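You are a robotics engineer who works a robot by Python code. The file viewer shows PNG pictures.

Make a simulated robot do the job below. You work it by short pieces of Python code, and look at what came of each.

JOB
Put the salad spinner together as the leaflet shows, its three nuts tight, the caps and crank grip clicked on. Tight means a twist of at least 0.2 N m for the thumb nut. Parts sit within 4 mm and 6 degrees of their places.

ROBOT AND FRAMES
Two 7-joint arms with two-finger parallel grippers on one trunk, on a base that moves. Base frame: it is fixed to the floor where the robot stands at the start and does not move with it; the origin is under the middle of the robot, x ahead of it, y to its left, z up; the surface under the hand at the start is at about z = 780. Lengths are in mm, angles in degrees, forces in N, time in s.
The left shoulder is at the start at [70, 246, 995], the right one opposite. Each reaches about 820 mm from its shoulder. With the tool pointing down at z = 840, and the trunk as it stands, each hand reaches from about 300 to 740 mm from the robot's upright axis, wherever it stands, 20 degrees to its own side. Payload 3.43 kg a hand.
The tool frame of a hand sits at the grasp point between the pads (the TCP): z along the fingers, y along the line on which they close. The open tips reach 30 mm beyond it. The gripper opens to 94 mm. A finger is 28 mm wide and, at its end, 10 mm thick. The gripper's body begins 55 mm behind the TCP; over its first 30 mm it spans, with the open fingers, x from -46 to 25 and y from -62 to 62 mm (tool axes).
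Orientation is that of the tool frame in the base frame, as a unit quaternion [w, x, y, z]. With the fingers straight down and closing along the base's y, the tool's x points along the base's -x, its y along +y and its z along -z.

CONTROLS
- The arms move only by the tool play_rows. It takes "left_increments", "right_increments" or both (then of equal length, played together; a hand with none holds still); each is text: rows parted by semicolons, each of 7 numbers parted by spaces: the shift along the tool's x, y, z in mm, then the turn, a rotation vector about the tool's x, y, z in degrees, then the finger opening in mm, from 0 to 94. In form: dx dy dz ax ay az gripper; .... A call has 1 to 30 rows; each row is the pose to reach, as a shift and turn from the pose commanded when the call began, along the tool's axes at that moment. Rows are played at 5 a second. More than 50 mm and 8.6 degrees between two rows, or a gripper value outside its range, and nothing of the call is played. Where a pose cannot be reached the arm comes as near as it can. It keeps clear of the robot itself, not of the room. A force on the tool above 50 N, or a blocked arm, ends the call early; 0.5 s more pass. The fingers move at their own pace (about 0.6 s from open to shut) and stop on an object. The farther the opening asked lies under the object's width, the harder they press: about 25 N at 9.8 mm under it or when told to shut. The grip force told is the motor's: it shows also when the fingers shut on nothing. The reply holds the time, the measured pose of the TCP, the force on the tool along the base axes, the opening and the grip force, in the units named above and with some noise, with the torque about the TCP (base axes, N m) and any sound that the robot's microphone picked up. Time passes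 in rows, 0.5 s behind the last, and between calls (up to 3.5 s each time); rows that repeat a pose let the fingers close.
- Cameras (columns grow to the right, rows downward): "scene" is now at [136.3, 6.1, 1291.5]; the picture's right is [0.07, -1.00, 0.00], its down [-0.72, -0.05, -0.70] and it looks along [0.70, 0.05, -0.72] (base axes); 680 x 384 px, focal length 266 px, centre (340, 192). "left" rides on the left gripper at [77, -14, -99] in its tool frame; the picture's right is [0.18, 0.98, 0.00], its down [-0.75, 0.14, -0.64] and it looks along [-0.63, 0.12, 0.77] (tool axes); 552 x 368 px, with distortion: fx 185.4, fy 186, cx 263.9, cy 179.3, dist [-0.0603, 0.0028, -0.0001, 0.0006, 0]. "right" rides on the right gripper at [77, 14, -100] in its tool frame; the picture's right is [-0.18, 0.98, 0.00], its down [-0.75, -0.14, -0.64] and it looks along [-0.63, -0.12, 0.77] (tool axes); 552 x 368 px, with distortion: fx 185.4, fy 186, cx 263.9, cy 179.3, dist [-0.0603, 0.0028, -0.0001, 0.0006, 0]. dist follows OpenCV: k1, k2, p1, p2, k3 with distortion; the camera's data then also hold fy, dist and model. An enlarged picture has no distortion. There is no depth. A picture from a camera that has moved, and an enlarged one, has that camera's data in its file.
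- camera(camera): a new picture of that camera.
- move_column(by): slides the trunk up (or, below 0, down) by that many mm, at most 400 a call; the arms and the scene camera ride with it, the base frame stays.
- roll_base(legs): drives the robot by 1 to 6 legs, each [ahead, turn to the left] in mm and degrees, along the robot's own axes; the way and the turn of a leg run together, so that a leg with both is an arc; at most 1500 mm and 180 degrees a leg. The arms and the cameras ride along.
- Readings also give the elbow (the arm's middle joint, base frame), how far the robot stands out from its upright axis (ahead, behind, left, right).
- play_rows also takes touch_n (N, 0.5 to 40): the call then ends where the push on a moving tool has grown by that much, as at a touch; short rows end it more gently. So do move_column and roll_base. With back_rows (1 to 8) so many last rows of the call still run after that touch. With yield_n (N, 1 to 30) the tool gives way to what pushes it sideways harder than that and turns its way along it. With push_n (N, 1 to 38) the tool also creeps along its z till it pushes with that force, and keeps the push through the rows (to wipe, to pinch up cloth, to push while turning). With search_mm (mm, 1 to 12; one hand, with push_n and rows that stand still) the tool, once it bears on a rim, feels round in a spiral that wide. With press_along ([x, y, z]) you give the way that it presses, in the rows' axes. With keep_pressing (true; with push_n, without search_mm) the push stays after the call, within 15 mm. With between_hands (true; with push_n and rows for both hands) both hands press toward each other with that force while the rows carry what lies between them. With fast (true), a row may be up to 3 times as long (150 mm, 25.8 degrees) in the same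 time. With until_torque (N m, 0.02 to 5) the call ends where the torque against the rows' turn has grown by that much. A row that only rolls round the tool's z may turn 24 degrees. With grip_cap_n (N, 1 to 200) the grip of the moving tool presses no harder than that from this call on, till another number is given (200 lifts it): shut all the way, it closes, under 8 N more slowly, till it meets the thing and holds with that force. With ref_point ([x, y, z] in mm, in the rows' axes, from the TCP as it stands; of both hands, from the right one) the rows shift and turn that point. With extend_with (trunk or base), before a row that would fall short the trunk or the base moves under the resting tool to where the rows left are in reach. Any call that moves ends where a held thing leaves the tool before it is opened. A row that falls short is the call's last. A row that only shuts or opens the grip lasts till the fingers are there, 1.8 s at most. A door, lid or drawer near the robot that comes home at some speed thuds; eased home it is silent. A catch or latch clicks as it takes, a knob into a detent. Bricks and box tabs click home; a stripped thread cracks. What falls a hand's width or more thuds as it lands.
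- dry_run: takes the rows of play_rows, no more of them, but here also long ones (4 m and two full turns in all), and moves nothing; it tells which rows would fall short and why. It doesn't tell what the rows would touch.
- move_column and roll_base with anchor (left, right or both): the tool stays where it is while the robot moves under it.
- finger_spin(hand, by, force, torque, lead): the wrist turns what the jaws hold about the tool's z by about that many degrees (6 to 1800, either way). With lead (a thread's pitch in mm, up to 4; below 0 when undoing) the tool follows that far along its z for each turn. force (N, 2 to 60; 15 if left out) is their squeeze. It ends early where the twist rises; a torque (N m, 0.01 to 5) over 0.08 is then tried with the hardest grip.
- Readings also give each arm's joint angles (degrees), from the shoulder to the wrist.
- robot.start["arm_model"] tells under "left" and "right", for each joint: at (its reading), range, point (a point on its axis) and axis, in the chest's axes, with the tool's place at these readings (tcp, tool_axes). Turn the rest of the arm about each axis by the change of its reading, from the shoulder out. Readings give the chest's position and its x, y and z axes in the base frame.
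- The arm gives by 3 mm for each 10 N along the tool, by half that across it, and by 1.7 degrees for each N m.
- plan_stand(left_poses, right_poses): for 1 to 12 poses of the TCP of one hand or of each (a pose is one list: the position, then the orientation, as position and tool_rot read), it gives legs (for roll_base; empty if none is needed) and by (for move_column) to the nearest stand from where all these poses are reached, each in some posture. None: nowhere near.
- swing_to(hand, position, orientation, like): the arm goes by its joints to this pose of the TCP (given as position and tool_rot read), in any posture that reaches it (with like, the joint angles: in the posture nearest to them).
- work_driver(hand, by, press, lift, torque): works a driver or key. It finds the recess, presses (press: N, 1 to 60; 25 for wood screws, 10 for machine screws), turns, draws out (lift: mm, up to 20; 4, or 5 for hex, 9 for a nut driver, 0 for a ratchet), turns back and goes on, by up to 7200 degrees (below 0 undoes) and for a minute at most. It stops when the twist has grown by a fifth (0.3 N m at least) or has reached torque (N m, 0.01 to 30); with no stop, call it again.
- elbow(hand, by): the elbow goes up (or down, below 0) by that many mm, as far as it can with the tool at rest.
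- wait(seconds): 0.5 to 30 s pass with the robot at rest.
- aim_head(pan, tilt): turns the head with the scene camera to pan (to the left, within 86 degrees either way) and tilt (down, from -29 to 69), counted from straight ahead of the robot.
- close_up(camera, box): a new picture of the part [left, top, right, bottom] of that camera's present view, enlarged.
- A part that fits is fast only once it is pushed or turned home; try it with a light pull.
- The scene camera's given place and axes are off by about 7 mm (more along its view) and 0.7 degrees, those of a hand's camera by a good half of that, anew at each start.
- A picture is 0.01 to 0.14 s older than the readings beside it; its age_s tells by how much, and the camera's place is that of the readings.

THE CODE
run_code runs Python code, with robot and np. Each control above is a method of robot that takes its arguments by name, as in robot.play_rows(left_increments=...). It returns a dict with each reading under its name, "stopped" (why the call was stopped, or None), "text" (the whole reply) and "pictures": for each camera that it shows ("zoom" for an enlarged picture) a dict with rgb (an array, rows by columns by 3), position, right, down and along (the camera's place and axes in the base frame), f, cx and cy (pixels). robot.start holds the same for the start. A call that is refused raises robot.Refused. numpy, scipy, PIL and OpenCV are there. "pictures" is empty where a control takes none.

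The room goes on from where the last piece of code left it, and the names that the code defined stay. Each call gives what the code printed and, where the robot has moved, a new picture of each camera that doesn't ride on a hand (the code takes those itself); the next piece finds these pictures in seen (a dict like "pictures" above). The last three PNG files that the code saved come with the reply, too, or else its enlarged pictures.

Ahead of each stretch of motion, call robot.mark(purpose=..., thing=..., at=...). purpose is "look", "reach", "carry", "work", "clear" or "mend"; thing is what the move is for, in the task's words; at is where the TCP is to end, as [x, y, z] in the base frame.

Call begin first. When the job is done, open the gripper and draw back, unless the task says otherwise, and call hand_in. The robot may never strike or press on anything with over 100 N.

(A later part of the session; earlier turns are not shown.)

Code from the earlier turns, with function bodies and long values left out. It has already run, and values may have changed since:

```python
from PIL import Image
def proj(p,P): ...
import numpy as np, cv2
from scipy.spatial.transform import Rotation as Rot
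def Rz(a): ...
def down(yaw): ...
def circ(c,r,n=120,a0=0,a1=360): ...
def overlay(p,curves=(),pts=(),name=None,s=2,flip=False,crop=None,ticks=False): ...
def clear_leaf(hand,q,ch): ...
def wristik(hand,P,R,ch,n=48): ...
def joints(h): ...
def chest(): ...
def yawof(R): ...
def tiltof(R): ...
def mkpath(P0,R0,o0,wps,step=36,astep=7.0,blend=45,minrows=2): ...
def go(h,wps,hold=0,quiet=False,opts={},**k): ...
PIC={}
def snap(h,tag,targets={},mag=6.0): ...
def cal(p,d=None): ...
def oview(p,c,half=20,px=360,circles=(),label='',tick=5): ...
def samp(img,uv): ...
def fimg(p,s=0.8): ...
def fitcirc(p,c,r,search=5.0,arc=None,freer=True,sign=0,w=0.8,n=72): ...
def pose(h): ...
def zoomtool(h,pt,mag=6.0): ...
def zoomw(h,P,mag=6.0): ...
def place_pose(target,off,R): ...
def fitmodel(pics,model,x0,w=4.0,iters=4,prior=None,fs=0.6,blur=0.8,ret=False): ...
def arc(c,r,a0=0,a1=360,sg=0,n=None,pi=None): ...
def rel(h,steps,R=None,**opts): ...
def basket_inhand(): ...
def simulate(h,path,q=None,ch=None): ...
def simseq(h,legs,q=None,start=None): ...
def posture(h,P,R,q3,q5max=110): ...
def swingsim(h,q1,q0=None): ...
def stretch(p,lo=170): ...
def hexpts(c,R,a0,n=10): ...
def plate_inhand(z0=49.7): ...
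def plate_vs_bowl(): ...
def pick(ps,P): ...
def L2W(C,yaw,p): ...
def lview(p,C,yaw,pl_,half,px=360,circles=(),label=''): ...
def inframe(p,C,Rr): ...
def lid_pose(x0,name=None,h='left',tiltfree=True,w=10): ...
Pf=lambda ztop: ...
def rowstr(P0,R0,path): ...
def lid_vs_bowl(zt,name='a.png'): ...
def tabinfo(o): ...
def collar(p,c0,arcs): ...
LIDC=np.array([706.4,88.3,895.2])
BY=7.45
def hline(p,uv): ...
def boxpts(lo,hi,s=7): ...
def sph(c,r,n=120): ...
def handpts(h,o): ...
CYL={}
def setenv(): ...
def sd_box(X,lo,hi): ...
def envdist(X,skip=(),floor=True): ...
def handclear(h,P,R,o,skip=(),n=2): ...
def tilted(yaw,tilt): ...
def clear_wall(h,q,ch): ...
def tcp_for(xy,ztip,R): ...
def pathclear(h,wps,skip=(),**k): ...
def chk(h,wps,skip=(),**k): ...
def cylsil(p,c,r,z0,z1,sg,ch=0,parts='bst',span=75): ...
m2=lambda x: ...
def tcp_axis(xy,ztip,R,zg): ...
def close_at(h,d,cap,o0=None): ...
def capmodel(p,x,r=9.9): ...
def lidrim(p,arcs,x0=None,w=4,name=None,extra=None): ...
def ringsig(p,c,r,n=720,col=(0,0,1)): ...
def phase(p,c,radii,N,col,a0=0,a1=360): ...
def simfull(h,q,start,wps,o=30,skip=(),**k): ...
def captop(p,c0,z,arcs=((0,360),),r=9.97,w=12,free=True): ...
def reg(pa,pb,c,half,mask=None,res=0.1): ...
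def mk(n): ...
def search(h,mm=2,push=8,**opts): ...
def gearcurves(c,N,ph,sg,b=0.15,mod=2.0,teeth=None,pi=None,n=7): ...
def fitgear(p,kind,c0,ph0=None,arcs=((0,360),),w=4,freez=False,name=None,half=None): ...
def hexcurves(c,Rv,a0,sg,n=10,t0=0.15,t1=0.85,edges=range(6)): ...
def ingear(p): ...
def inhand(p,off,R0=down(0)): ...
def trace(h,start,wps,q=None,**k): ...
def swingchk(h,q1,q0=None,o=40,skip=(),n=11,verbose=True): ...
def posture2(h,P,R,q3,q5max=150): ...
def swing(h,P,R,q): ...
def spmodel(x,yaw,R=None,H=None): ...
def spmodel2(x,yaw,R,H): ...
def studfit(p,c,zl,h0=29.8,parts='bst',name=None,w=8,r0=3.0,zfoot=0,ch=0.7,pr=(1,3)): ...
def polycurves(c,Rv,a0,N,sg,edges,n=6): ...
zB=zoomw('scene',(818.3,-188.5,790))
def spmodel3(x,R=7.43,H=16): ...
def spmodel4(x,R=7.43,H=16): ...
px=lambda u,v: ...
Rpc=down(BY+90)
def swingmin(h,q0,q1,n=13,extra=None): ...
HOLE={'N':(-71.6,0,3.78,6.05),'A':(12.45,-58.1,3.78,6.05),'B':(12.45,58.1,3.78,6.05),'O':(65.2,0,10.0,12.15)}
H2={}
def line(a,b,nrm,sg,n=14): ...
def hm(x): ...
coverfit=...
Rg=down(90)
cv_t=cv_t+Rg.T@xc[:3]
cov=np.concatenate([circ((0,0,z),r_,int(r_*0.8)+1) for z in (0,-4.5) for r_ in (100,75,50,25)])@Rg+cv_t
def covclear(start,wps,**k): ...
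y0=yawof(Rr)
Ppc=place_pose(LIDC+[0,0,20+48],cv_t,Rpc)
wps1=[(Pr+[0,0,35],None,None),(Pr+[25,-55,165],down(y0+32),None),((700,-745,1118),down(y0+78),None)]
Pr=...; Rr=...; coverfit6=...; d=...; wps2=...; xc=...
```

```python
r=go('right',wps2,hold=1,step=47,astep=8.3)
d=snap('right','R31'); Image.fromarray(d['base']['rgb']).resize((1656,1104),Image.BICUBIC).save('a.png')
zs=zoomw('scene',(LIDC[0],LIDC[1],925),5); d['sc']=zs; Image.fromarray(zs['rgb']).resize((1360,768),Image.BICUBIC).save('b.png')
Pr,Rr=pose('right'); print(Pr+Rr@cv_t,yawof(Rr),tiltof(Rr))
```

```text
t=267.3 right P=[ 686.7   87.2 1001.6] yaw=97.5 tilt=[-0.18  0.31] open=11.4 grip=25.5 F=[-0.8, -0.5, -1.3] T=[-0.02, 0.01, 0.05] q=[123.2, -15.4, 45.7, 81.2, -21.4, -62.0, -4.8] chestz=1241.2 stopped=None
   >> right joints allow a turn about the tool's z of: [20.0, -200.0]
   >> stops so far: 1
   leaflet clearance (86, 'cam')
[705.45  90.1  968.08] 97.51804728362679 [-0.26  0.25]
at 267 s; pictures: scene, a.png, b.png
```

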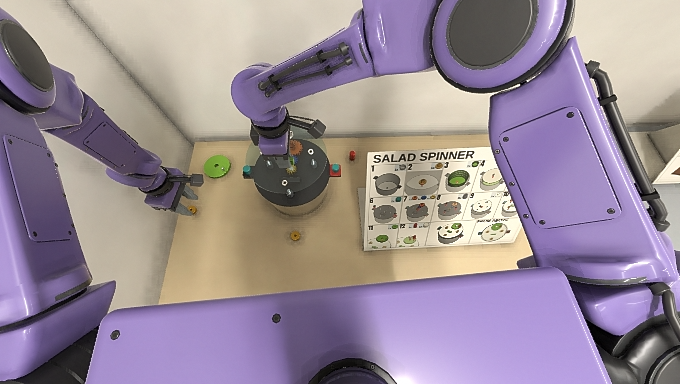

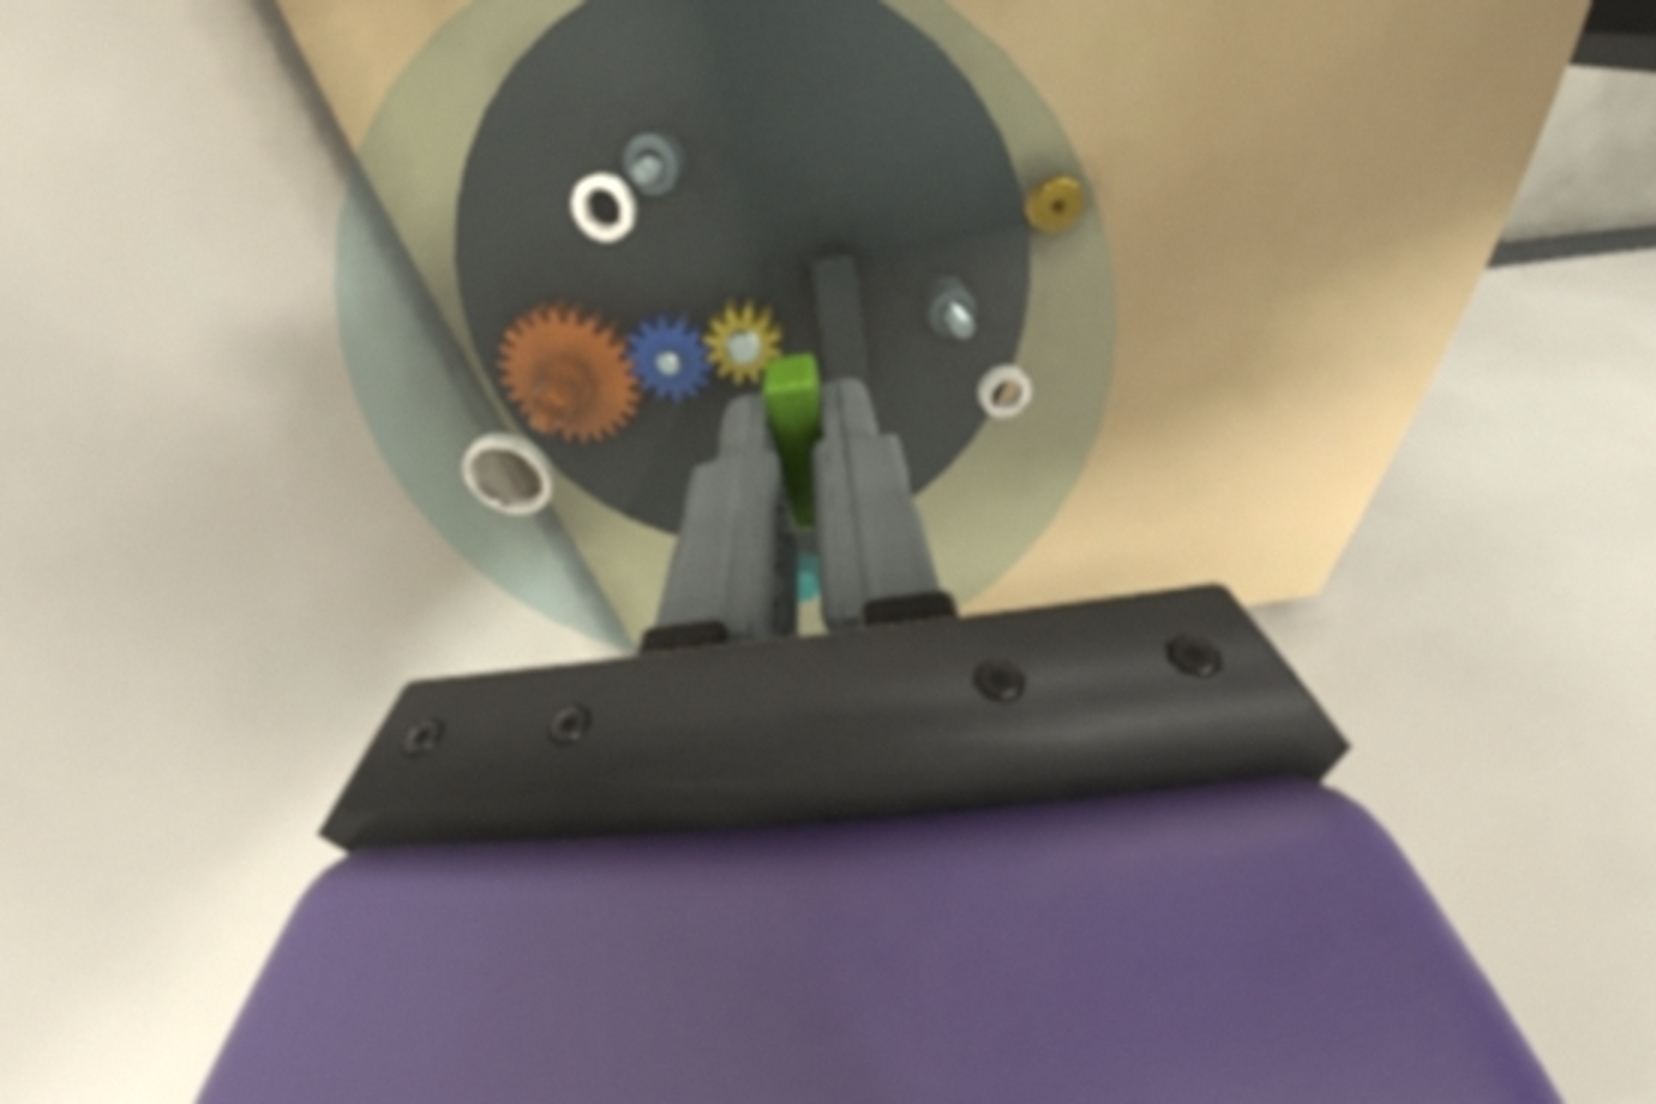

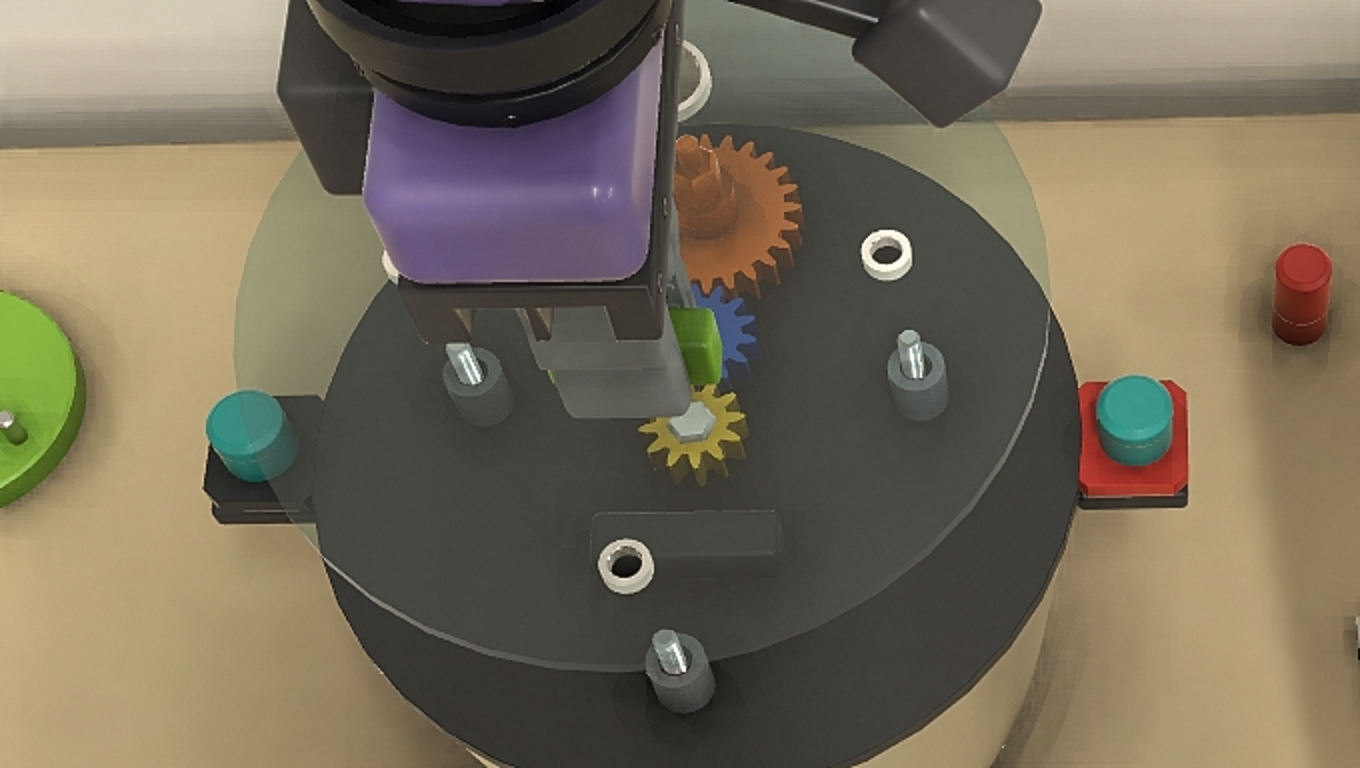

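```python
def lidpose(tag,show=True):
    d=snap('right',tag); b=cal(d['base'])
    x=lidrim(b,[(-178,-130,1),(-50,55,1),(125,178,1)])
    zt=x[2]+0.9+30; out={}; ims=[]
    for n in 'NA':
        c=L2W(x,BY,(*HOLE[n][:2],30.9)); d['s'+n]=zoomw('right',c+[0,0,3],6); ims.append(oview(cal(d['s'+n]),c,12,440,label=n)); out[n]=c
    c=L2W(x,BY,(26.4,0,13.1)); d['sB']=zoomw('right',c,6); ims.append(oview(cal(d['sB']),c,12,440,label='postB')); out['pB']=c
    if show: Image.fromarray(np.hstack(ims)).save('a.png')
    return d,x,out
d,x,out=lidpose('R32')
for n in 'NAO': d[n]=zoomtool('right',cv_t+Rg.T@np.array([*HOLE[n][:2],0]),6)
xc=coverfit6([inhand(d[n],cv_t,Rg) for n in 'NAO'],'NAO')
for n in 'NA':
    for r0 in (2.3,3.0): print(n,fitcirc(cal(d['s'+n]),out[n],r0,search=2.0,sign=-1),out[n])
print(fitcirc(cal(d['sB']),out['pB'],4,search=2.0,sign=-1),out['pB'])
```

```text
fit [706.79  88.22 894.58] sd [0.16 0.23 0.29] rms px 0.24 ok 100/102
  fit [-0.11 -0.    0.02 -0.6  -0.28 -0.19] sd [0.04 0.02 0.04 0.2  0.06 0.04] rms px 0.39 ok 184/240
N (array([635.04,  78.96, 925.48]), np.float64(3.0605382389718074), 0.08323930846773123, 0.8194444444444444) [635.79  78.94 925.48]
N (array([635.06,  78.95, 925.48]), np.float64(3.073404534812274), 0.09446585132791603, 0.8472222222222222) [635.79  78.94 925.48]
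A (array([726.24,  32.67, 925.48]), np.float64(1.9908548260500947), 0.014823446579515632, 0.9861111111111112) [726.66  32.23 925.48]
A (array([725.28,  32.18, 925.48]), np.float64(3.013677908574671), 0.19066035287156843, 0.875) [726.66  32.23 925.48]
(array([732.62,  92.09, 907.68]), np.float64(3.7822052752090562), 0.16618031171650646, 0.9583333333333334) [732.96  91.65 907.68]
at 267 s; pictures: a.png
```

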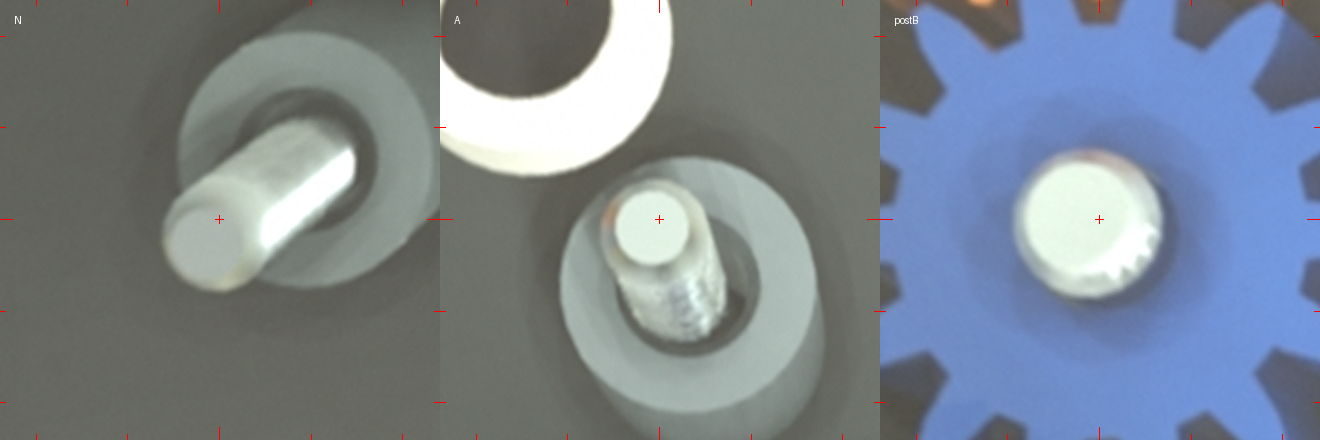

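```python
def studpair(d,x0,w=8):
    pics=[cal(d['sN']),cal(d['sA'])]
    def m(x):
        out=[]
        for i,n in enumerate('NA'):
            c=np.array(x[:3])+Rz(x[3])@np.array([*HOLE[n][:2],0]); a=np.degrees(np.arctan2(pics[i]['position'][1]-c[1],pics[i]['position'][0]-c[0]))
            if n=='A': out.append(arc(c,2.0,0,359,-1,n=36,pi=i))
            else: out.append(arc(c-[0,0,1.2],3.0,a+105,a+255,-1,n=24,pi=i))
        return out
    x=fitmodel(pics,m,x0,w=w,iters=6)
    Image.fromarray(np.hstack([np.array(overlay(p,[m(x)[i][0]],s=1)) for i,p in enumerate(pics)])).save('a.png'); return x
xs_=studpair(d,[706.3,88.8,926.3,7.45])
Pr,Rr=pose('right'); cw=Pr+Rr@(cv_t+Rg.T@xc[:3]); print('cover',cw,yawof(Rr)-90+xc[5])
cv_t2=cv_t+Rg.T@xc[:3]
Rpc=down(xs_[3]+90-xc[5]); Pp=place_pose((xs_[0],xs_[1],xs_[2]+6+4),cv_t2,Rpc); print(Pp-Pr)
if np.linalg.norm((Pp-Pr)[:2])<4 and abs(xs_[3]-7.45)<1:
    go('right',[(Pp+[0,0,18],Rpc,None),(Pp,Rpc,None)],hold=1,step=14)
    d,x,out=lidpose('R33'); Image.open('a.png').save('b.png')
    Pr,Rr=pose('right'); print('cover',Pr+Rr@cv_t2,yawof(Rr)-90+xc[5],tiltof(Rr))
    zs=zoomw('scene',(LIDC[0],LIDC[1],925),5); d['sc']=zs; Image.fromarray(zs['rgb']).resize((1360,768),Image.BICUBIC).save('c.png')
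```

```text
fit [705.94  88.49 926.68   7.6 ] sd [0.04 0.04 0.1  0.04] rms px 0.12 ok 60/60
cover [705.34  90.08 968.11] 7.323562978119939
[  0.45  -1.54 -31.51]
t=268.5 right P=[685.3  84.4 968.6] yaw=97.4 tilt=[ 0.18 -0.31] open=11.4 grip=24.8 F=[0.4, -0.1, -1.2] T=[0.02, 0.04, -0.02] q=[117.8, -15.3, 45.7, 80.5, -28.4, -60.6, -1.7] chestz=1241.3 stopped=None
   >> right joints allow a turn about the tool's z of: [30.0, -200.0]
   >> stops so far: 1
   leaflet clearance (71, 'cam')
  fit [707.96  87.77 894.03] sd [0.15 0.21 0.24] rms px 0.14 ok 94/102
cover [706.19  86.44 935.18] 7.312774939363309 [ 0.27 -0.28]
at 268 s; pictures: scene, a.png, b.png, c.png
```

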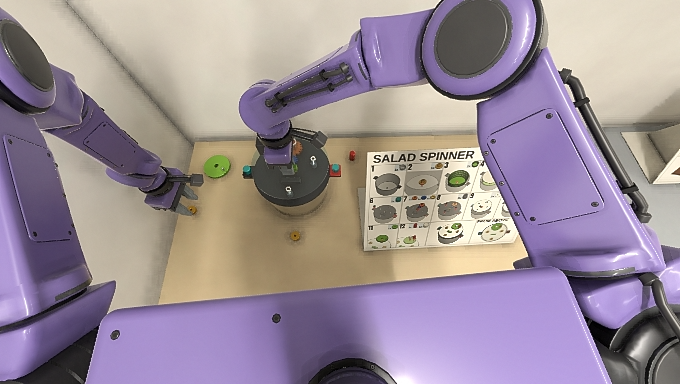

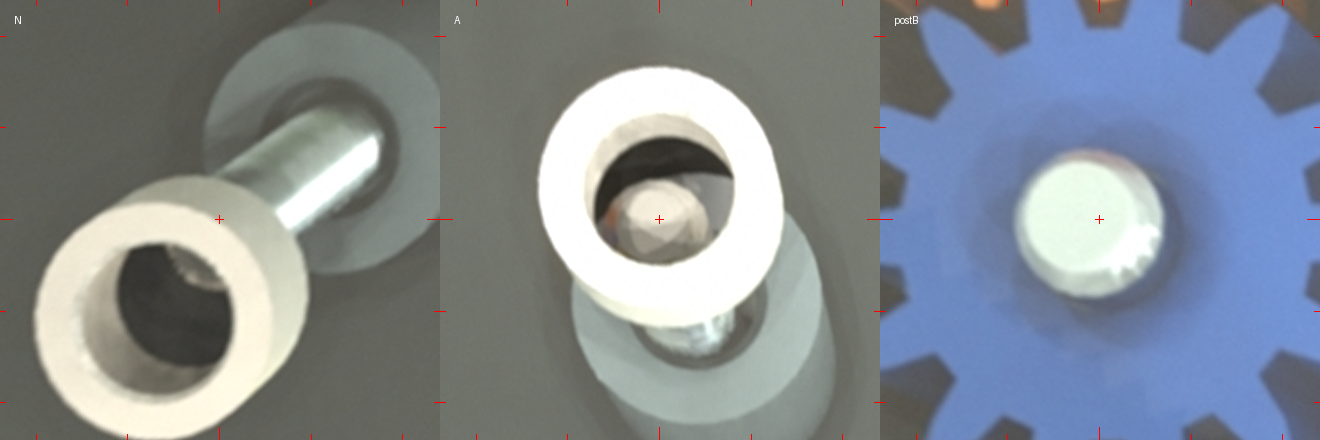

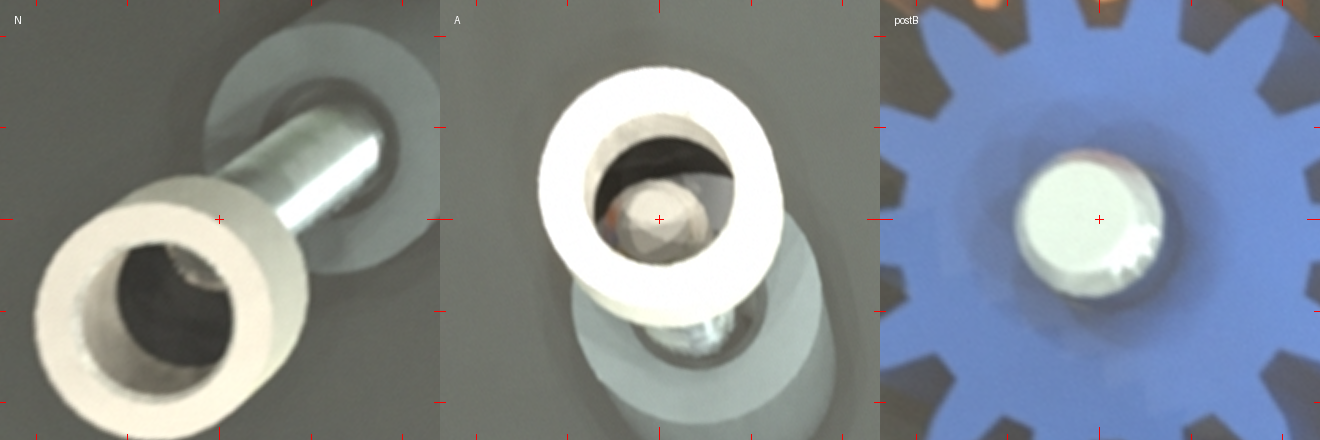

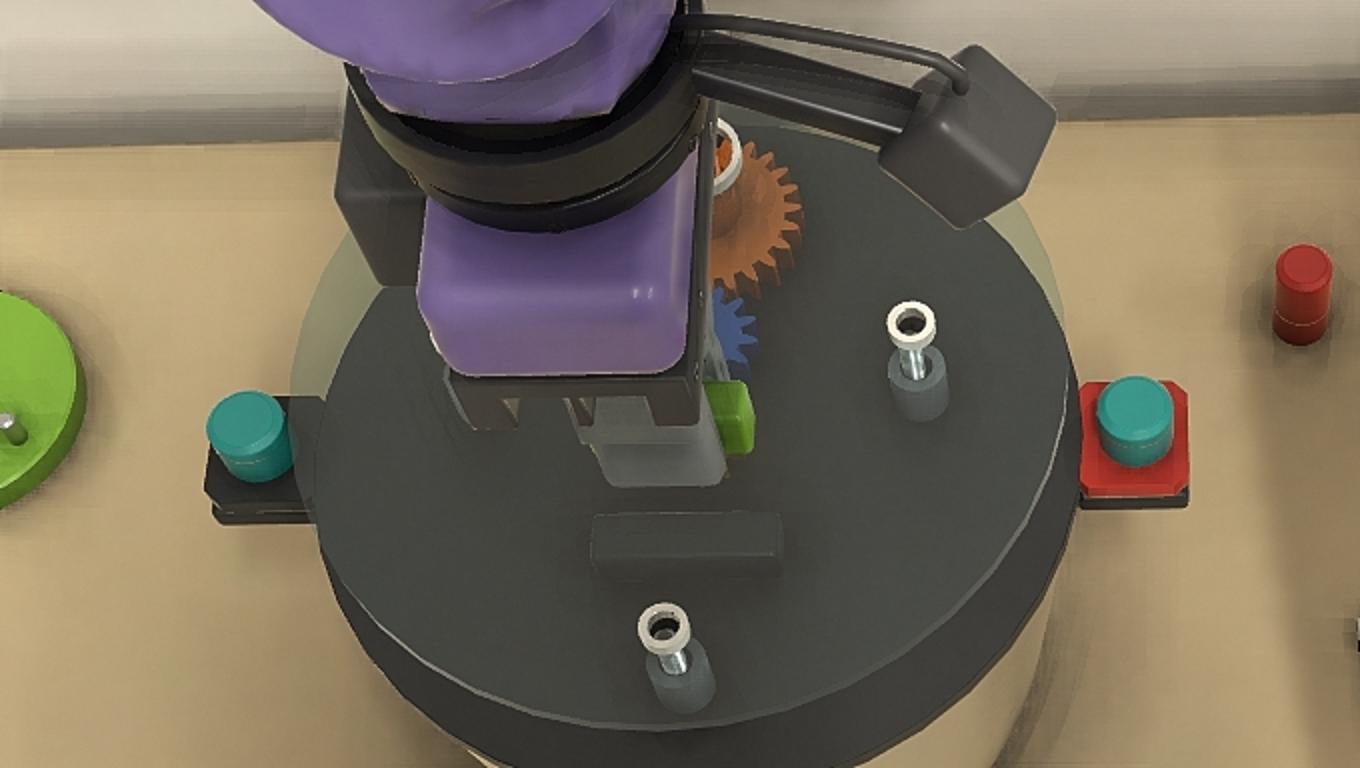

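```python
def sptops(d,z,c0):
    pics=[cal(d['sN']),cal(d['sA'])]; res=[]
    for i,(n,arcs) in enumerate((('N',((-20,100),)),('A',((110,250),)))):
        m=lambda x:[arc((x[0],x[1],z),7.43,a0,a1,-1) for a0,a1 in arcs]
        res.append(fitmodel(pics[i],m,c0[i],w=14,iters=6))
    return np.array(res)
D32=PIC['R32']; D33=PIC['R33']
S0=np.array([np.array(xs_[:3])+Rz(xs_[3])@np.array([*HOLE[n][:2],0]) for n in 'NA'])[:,:2]
a=sptops(D32,xs_[2]-14.6,S0); sh=x[:2]-np.array([706.79,88.22]); zt=xs_[2]+x[2]-894.58
b_=sptops(D33,zt-14.6,S0+sh); S1=S0+b_-a; print('studs now',S1,S0+sh)
print('A tip',fitcirc(cal(D33['sA']),np.r_[S1[1],zt],2.0,search=0.8,sign=-1,freer=False))
Pr,Rr=pose('right'); Hw=[]
for n,k in (('N','sN'),('A','sA')):
    c=Pr+Rr@(cv_t2+Rg.T@Rz(xc[5])@np.array([*HOLE[n][:2],0]))
    xx=fitmodel(cal(D33[k]),lambda x:[arc((x[0],x[1],c[2]),HOLE[n][2],0,359,1),arc((x[0],x[1],c[2]),HOLE[n][3],0,359,-1)],c[:2],w=6,iters=5); Hw.append(xx); print(n,c)
Hw=np.array(Hw); print(S1-Hw)
```

```text
fit [635.55  78.87] sd [0.05 0.06] rms px 0.18 ok 30/30
  fit [725.98  31.83] sd [0.04 0.04] rms px 0.24 ok 35/35
  fit [636.72  78.2 ] sd [0.05 0.06] rms px 0.19 ok 30/30
  fit [727.18  31.3 ] sd [0.03 0.04] rms px 0.20 ok 35/35
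studs now [[636.14  78.35]
 [727.16  32.01]] [[636.14  78.57]
 [727.14  32.09]]
A tip (array([727.65,  31.38, 926.12]), 2.0, 0.15822317830401642, 0.7638888888888888)
  fit [635.32  77.08] sd [0.02 0.03] rms px 0.60 ok 160/178
N [635.17  77.32 934.9 ]
  fit [726.15  30.49] sd [0.02 0.02] rms px 0.43 ok 161/178
A [725.93  30.4  935.55]
[[0.82 1.28]
 [1.02 1.53]]
at 268 s; pictures: none, as the robot has not moved
```

```python
r=rel('right',[(0.85,1.42,z,0.18) for z in (-1,-3,-6,-9,-12,-15,-17.5,-19.5,-21,-22.5)],touch_n=3)
d,x,out=lidpose('R34')
Pr,Rr=pose('right'); print('cover',Pr+Rr@cv_t2,Rz(BY).T@(Pr+Rr@cv_t2-x),yawof(Rr)-90+xc[5],tiltof(Rr))
zs=zoomw('scene',(LIDC[0],LIDC[1],925),5); d['sc']=zs; Image.fromarray(zs['rgb']).resize((1360,768),Image.BICUBIC).save('c.png')
```

```text
t=270.0 right P=[689.2  87.1 963.2] yaw=97.9 tilt=[ 0.1  -0.24] open=11.4 grip=25.2 F=[0.0, 0.6, -1.9] T=[-0.02, 0.0, -0.03] q=[115.4, -14.3, 47.1, 79.4, -31.3, -62.1, -0.5] chestz=1240.9 stopped=stopped in row 5 (right hand): the force on the tool changed by as much as was asked; the commanded pose now lies on the row's line, as far along as the tool got
   >> right joints allow a turn about the tool's z of: [40.0, -200.0]
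   >> stops so far: 1
   >> stopped in row 5 (right hand): the force on the tool changed by as much as was asked; the commanded pose now lies on the row's line, as far along as the tool got
  fit [707.13  87.88 894.03] sd [0.14 0.2  0.22] rms px 0.16 ok 95/102
cover [707.59  87.86 929.85] [ 0.46 -0.08 35.82] 7.756525948498422 [ 0.15 -0.27]
at 270 s; pictures: scene, a.png, c.png
```

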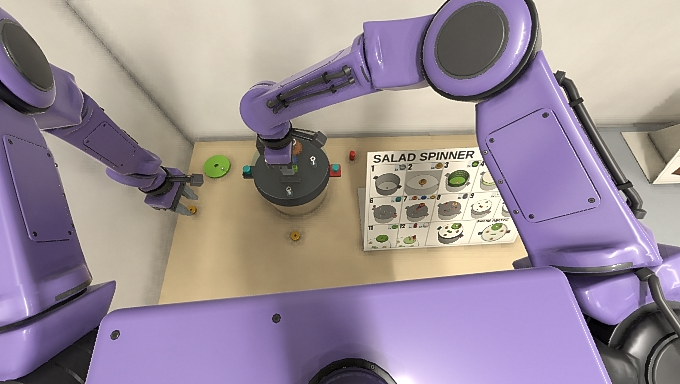

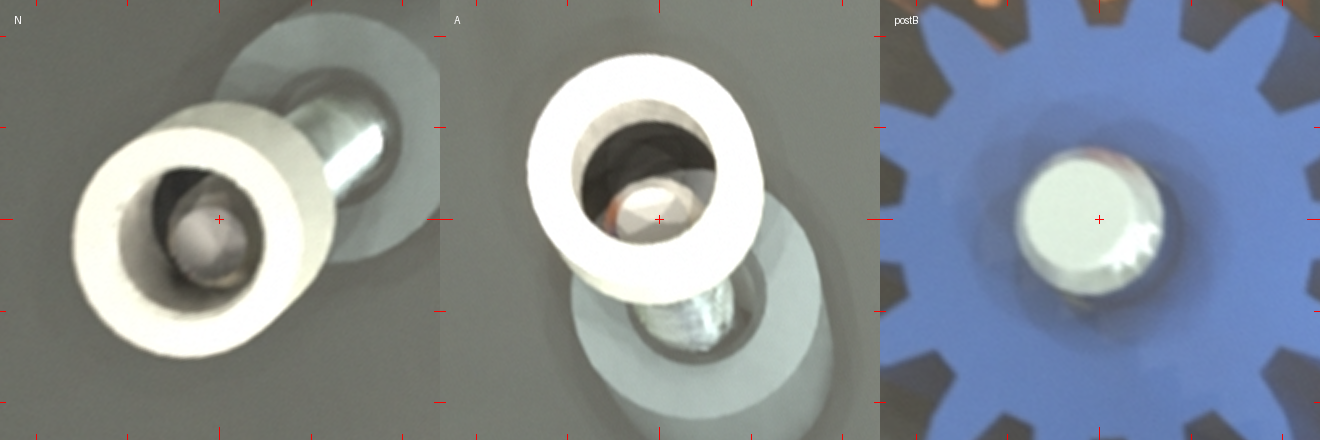

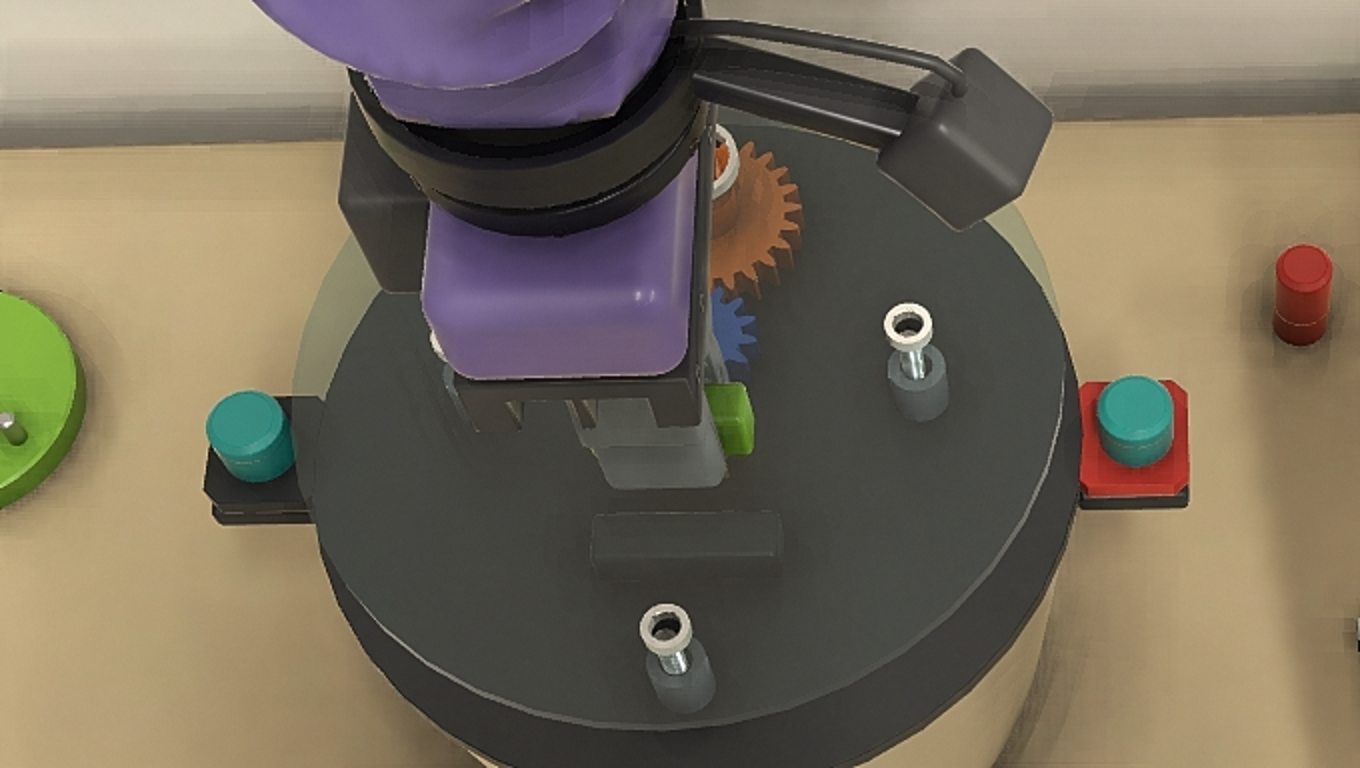

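```python
def coveroff(D,x):
    sh=x[:2]-np.array([706.79,88.22]); zt=xs_[2]+x[2]-894.58
    b_=sptops(D,zt-14.6,S0+sh); S1=S0+b_-a
    Pr,Rr=pose('right'); Hw=[]
    for n,k in (('N','sN'),('A','sA')):
        c=Pr+Rr@(cv_t2+Rg.T@Rz(xc[5])@np.array([*HOLE[n][:2],0]))
        xx=fitmodel(cal(D[k]),lambda x:[arc((x[0],x[1],c[2]),HOLE[n][2],0,359,1),arc((x[0],x[1],c[2]),HOLE[n][3],0,359,-1)],c[:2],w=6,iters=5); Hw.append(xx)
    E=S1-np.array(Hw); v=S1[1]-S1[0]; perp=np.array([-v[1],v[0]])/np.linalg.norm(v); rot=(E[1]-E[0])@perp/np.linalg.norm(v)
    r_=Pr[:2]-S1.mean(0); e=E.mean(0)+rot*np.array([-r_[1],r_[0]])
    print('hole->stud',E,'tcp shift',e,'turn',np.degrees(rot),'tips z',zt,'cover top',c[2]); return e,np.degrees(rot)
e,rot=coveroff(PIC['R34'],x)
```

```text
fit [636.03  78.26] sd [0.05 0.07] rms px 0.25 ok 28/30
  fit [726.46  31.4 ] sd [0.03 0.04] rms px 0.20 ok 35/35
  fit [636.83  77.89] sd [0.02 0.03] rms px 0.56 ok 175/178
  fit [728.   32.1] sd [0.02 0.02] rms px 0.43 ok 163/178
hole->stud [[-1.39  0.52]
 [-1.56  0.01]] tcp shift [-1.32  0.23] turn -0.3003520849290653 tips z 926.1243857395835 cover top 930.166483893546
at 270 s; pictures: none, as the robot has not moved
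```

```python
r=rel('right',[(-1.2,0.2,z,-0.25) for z in (0.3,0.2,-1.2,-3,-6,-9,-11.5,-13.3,-14.6,-15.8)],touch_n=3)
d,x,out=lidpose('R35')
Pr,Rr=pose('right'); print('cover',Pr+Rr@cv_t2,Rz(BY).T@(Pr+Rr@cv_t2-x),yawof(Rr)-90+xc[5],tiltof(Rr))
zs=zoomw('scene',(LIDC[0],LIDC[1],925),5); d['sc']=zs; Image.fromarray(zs['rgb']).resize((1360,768),Image.BICUBIC).save('c.png')
```

```text
t=272.7 right P=[686.   87.6 948.7] yaw=97.4 tilt=[ 0.17 -0.15] open=11.4 grip=24.7 F=[-0.6, 0.2, -1.4] T=[-0.01, 0.05, -0.03] q=[114.0, -15.3, 45.9, 78.9, -32.0, -60.2, -0.4] chestz=1240.9 stopped=stopped in row 10 (right hand): the force on the tool changed by as much as was asked; the commanded pose now lies on the row's line, as far along as the tool got
   >> right joints allow a turn about the tool's z of: [40.0, -190.0]
   >> stops so far: 1
   >> stopped in row 10 (right hand): the force on the tool changed by as much as was asked; the commanded pose now lies on the row's line, as far along as the tool got
  fit [707.63  88.19 893.01] sd [0.13 0.19 0.18] rms px 0.19 ok 101/102
cover [706.03  88.86 914.37] [-1.5   0.88 21.36] 7.253283607541662 [ 0.12 -0.18]
at 273 s; pictures: scene, a.png, c.png
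```

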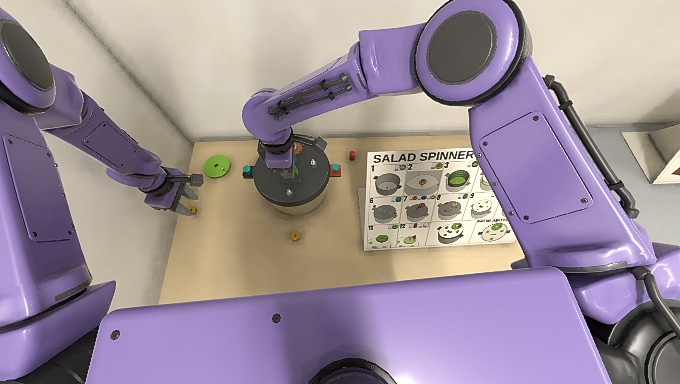

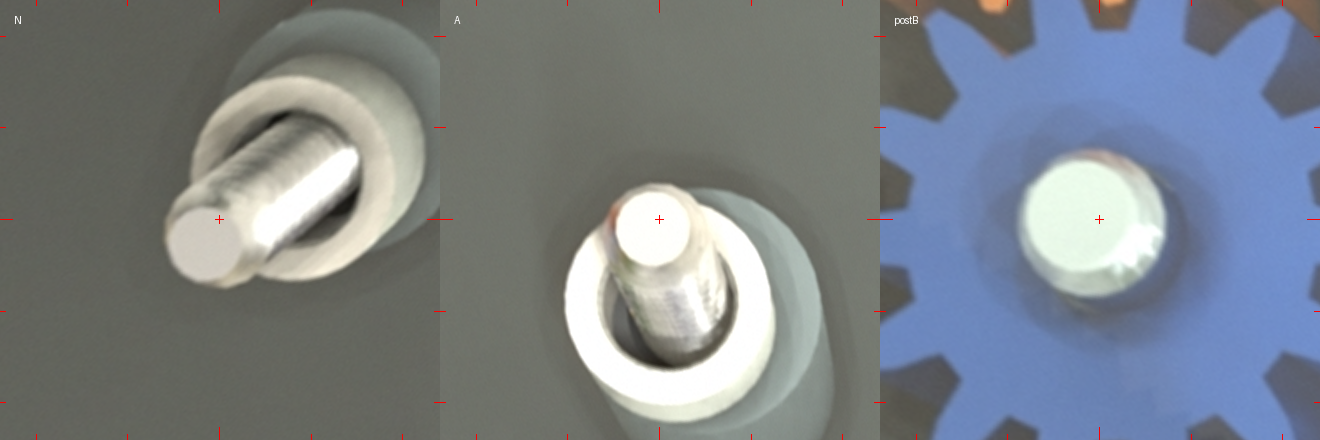

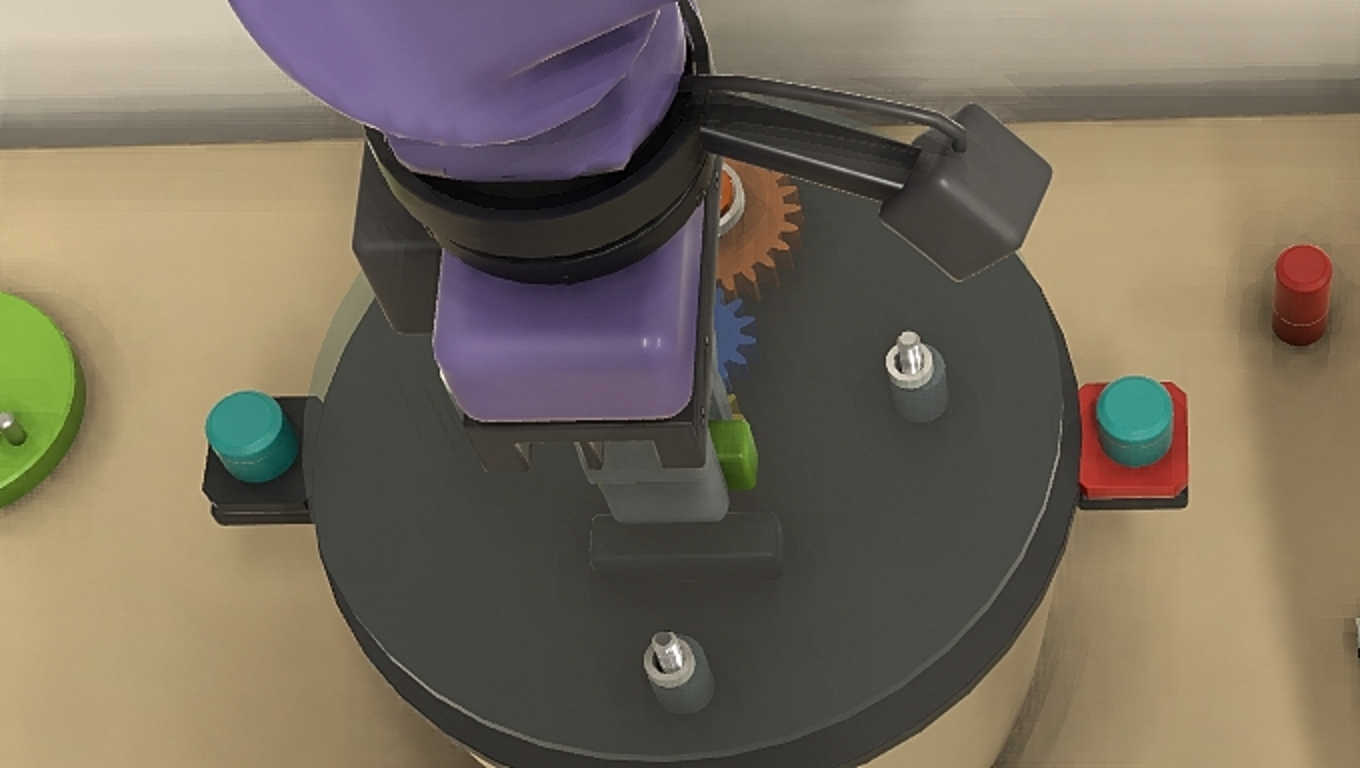

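```python
CYL['cover']=(LIDC[0],LIDC[1],100,911,915.2); hcw=L2W(LIDC,BY,(-19.6,0,0))
for k,yy in enumerate((-14,0,14)):
    p_=L2W(LIDC,BY,(-19.6,yy,0)); CYL['ch%d'%k]=(p_[0],p_[1],8.5,915,931.3)
ng=(-0.3,0.3,1)
def nutmodel(p,x,parts='tbh',Rv=None,H=None,edges=None):
    """x: cx, cy, z of the bottom, vertex angle, vertex radius, height"""
    Rv=x[4] if Rv is None else Rv; H=x[5] if H is None else H; out=[]
    return out
def nutfit(p,c,z0=780,ph=None,Rv=12.9,H=12,free=(9,9),name=None,w=10,half=70,zpr=0.01):
    a=np.degrees(np.arctan2(p['position'][1]-c[1],p['position'][0]-c[0]))
    def mk(ph):
        near=[k for k in range(12) if abs((ph+30*k+15-a+180)%360-180)<half]; far=[k for k in range(12) if abs((ph+30*k+15-a)%360-180)<half]
        return lambda x:polycurves((x[0],x[1],x[2]+x[5]-0.5),x[4],x[3],12,0,far,n=7)+polycurves((x[0],x[1],x[2]+0.3),x[4],x[3],12,0,near,n=7)
    if ph is None:
        best=[]; img=fimg(p)
        for ph_ in np.arange(0,30,2.5):
            for dx in np.arange(-3,3.1,0.5):
                for dy in np.arange(-3,3.1,0.5):
                    cv=mk(ph_)([c[0]+dx,c[1]+dy,z0,ph_,Rv,H]); P=np.concatenate([v[0] for v in cv]); N=np.concatenate([v[1] for v in cv])
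                    best.append((np.linalg.norm(samp(img,proj(p,P+0.3*N))-samp(img,proj(p,P-0.3*N)),axis=1).mean(),ph_,dx,dy))
        _,ph,dx,dy=max(best); c=(c[0]+dx,c[1]+dy); w=4
    m=mk(ph); x=fitmodel(p,m,[c[0],c[1],z0,ph,Rv,H],w=w,iters=5,prior=[99,99,zpr,99,*free])
    if name: overlay(p,[np.concatenate([v[0] for v in m(x)])],name=name,s=2)
    return x
xnL=nutfit(cal(PIC['L26']['nut']),(601,380.6),name='a.png')
xnC=nutfit(cal(PIC['L17']['nutC']),(558.6,68.2),Rv=xnL[4],H=xnL[5],free=(1,1))
xnB=nutfit(cal(zB),(818.3,-188.5),Rv=xnL[4],H=xnL[5],free=(1,1),name='b.png')
Pr,Rr=pose('right')
for yy in (xnB[3]+15+60,xnB[3]+15+90,xnB[3]+15-90):
    R=down(yy); P=np.array([818.3,-188.5,812.5])
    S=sorted([q for q in wristik('right',P,R,chest(),n=96) if abs(q[4])<110 and q[5]<=0],key=lambda q:q[2])
    print(yy,handclear('right',P,R,34,('nutB',),1),[(int(q[2]),int(q[1]),int(q[6]),clear_leaf('right',q,chest())[0]) for q in S[::4][:8]])
```

```text
fit [600.76 381.28 780.    14.67  12.47  12.69] sd [0.05 0.15 0.01 1.18 0.11 0.4 ] rms px 0.30 ok 51/70
  fit [559.99  68.33 780.    17.65  12.48  11.85] sd [0.16 0.05 0.01 1.25 0.13 0.74] rms px 0.13 ok 70/70
  fit [ 814.42 -189.44  780.     10.92   12.38   12.35] sd [0.39 0.29 0.01 7.44 0.34 1.1 ] rms px 0.57 ok 40/56
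85.91629053292044 ([(35.4, 'leaflet')], [(49.4, 'leaflet')]) [(-15, -21, -87, 24), (-5, -12, -73, 24), (5, -2, -54, 24), (15, 6, -36, 24), (25, 15, -23, 24), (35, 22, -15, 23), (45, 28, -11, 17), (55, 32, -8, 7)]
115.91629053292044 ([(33.0, 'leaflet')], [(49.0, 'leaflet')]) [(-15, -21, -117, 22), (-5, -12, -103, 22), (5, -2, -84, 22), (15, 6, -66, 22), (25, 15, -53, 22), (35, 22, -45, 22), (45, 28, -41, 17), (55, 32, -38, 7)]
-64.08370946707956 ([(34.3, 'leaflet')], [(49.0, 'leaflet')]) [(-15, -21, 62, 24), (-5, -12, 76, 25), (5, -2, 95, 25), (15, 6, 113, 25), (25, 15, 126, 25), (35, 22, 134, 23), (45, 28, 138, 17), (55, 32, 141, 7)]
at 273 s; pictures: a.png, b.png
```

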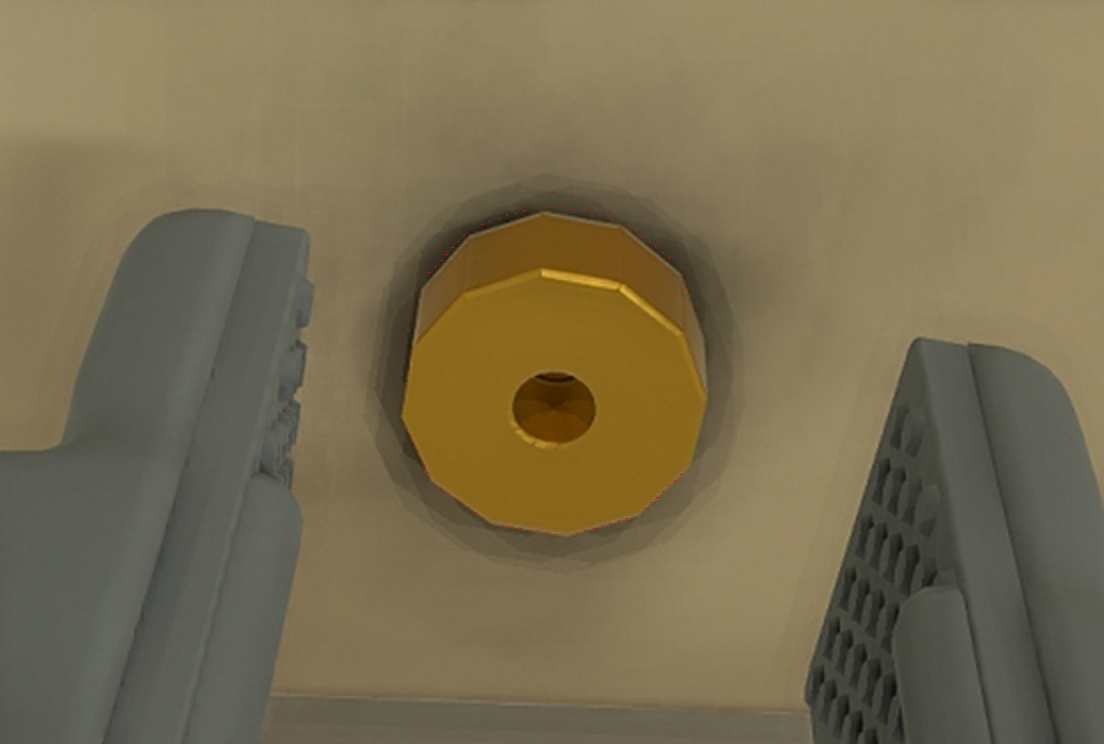

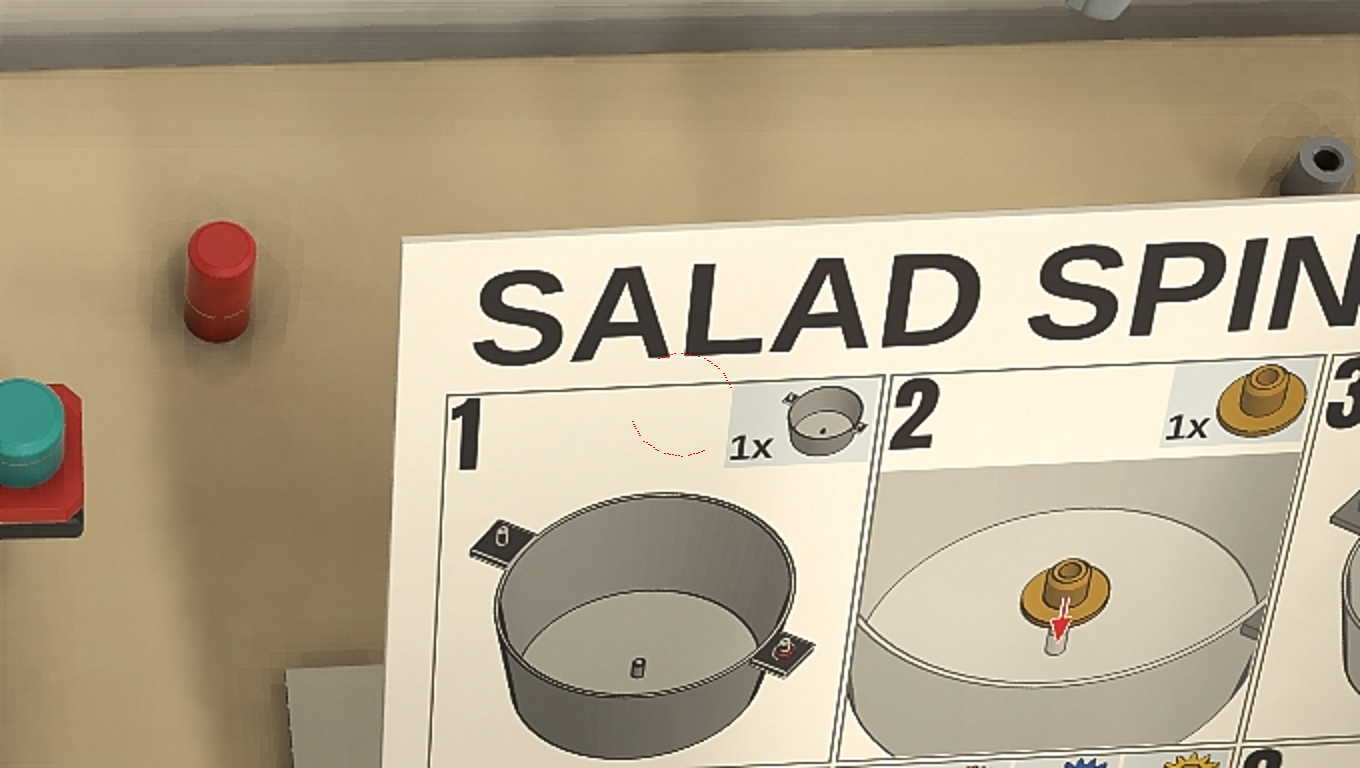

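```python
RnB=down(88); PnB=np.array([818.3,-188.5,812.5])
for P1 in ((770,-10,1010),(795,-70,1000)):
    P1=np.array(P1,float); wps=[(Pr+[0,0,55],None,24),(P1,down(94),34)]
    q0=simfull('right',joints('right'),(Pr,Rr),wps,o=24,skip=('ch0','ch1','ch2','cover'),step=42)
    qv=posture2('right',PnB+[2,0,48],RnB,15); print(qv.round()); swingchk('right',qv,q0,o=34,skip=('nutB',),n=9)
simfull('right',qv,(PnB+[2,0,48],RnB),[(PnB,None,None)],o=34,skip=('nutB',))
```

```text
6 {'leaf': (55, 'cam'), 'own': 202, 'wall': 77, 'err': 0.0, 'q': array([121.,   3.,  44.,  86., -30., -66.,  -8.])} body (61.8, 'leaflet', 1010) fingers (13.0, 'handle', 953)
[113.   8.  15.  87. -25. -36. -38.]
   [ 769.  -12. 1011.] leaf 64 own 225 wall 79 [-0. -0.] 94 (60.4, 'leaflet') (64.1, 'studR')
   [777. -29. 990.] leaf 50 own 230 wall 72 [-1.  0.] 93 (47.1, 'leaflet') (46.5, 'cover')
   [785. -48. 969.] leaf 37 own 234 wall 66 [-2.  0.] 92 (41.4, 'leaflet') (37.6, 'capR')
   [792. -68. 949.] leaf 32 own 238 wall 61 [-2.  1.] 91 (42.7, 'leaflet') (36.2, 'tab')
   [799. -89. 930.] leaf 38 own 242 wall 57 [-2.  1.] 91 (46.9, 'leaflet') (46.2, 'tab')
   [ 805. -112.  911.] leaf 49 own 246 wall 55 [-2.  1.] 90 (54.3, 'leaflet') (65.2, 'red')
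   [ 811. -136.  893.] leaf 41 own 249 wall 53 [-1.  1.] 89 (46.7, 'leaflet') (60.6, 'leaflet')
   [ 816. -162.  876.] leaf 33 own 252 wall 53 [-1.  1.] 89 (45.0, 'leaflet') (58.0, 'leaflet')
   [ 820. -189.  860.] leaf 30 own 255 wall 54 [ 0. -0.] 88 (42.6, 'leaflet') (56.6, 'leaflet')
8 {'leaf': (39, 'body'), 'own': 202, 'wall': 61, 'err': 0.0, 'q': array([121.,  11.,  41.,  90., -34., -64., -14.])} body (36.8, 'leaflet', 1001) fingers (13.1, 'handle', 953)
[113.   8.  15.  87. -25. -36. -38.]
   [ 791.  -67. 1000.] leaf 38 own 233 wall 65 [-0. -0.] 95 (43.2, 'leaflet') (61.0, 'leaflet')
   [794. -78. 980.] leaf 30 own 236 wall 62 [-1.  0.] 94 (42.8, 'leaflet') (61.7, 'capR')
   [797. -91. 960.] leaf 28 own 240 wall 60 [-2.  0.] 93 (43.9, 'leaflet') (58.8, 'tab')
   [ 800. -105.  941.] leaf 33 own 243 wall 58 [-2.  1.] 92 (46.0, 'leaflet') (62.0, 'tab')
   [ 803. -119.  923.] leaf 41 own 246 wall 57 [-2.  1.] 91 (48.8, 'leaflet') (64.6, 'leaflet')
   [ 807. -135.  906.] leaf 40 own 249 wall 56 [-2.  1.] 90 (45.5, 'leaflet') (58.4, 'leaflet')
   [ 811. -152.  890.] leaf 34 own 251 wall 55 [-2.  1.] 90 (44.3, 'leaflet') (56.2, 'leaflet')
   [ 816. -170.  874.] leaf 31 own 253 wall 54 [-1.  0.] 89 (43.5, 'leaflet') (56.3, 'leaflet')
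   [ 820. -189.  860.] leaf 30 own 255 wall 54 [ 0. -0.] 88 (42.6, 'leaflet') (56.6, 'leaflet')
3 {'leaf': (23, 'body'), 'own': 257, 'wall': 54, 'err': 0.0, 'q': array([105.,   6.,  15.,  81., -27., -33., -39.])} body (35.8, 'leaflet', 812) fingers (49.7, 'leaflet', 812)
at 273 s; pictures: none, as the robot has not moved
```

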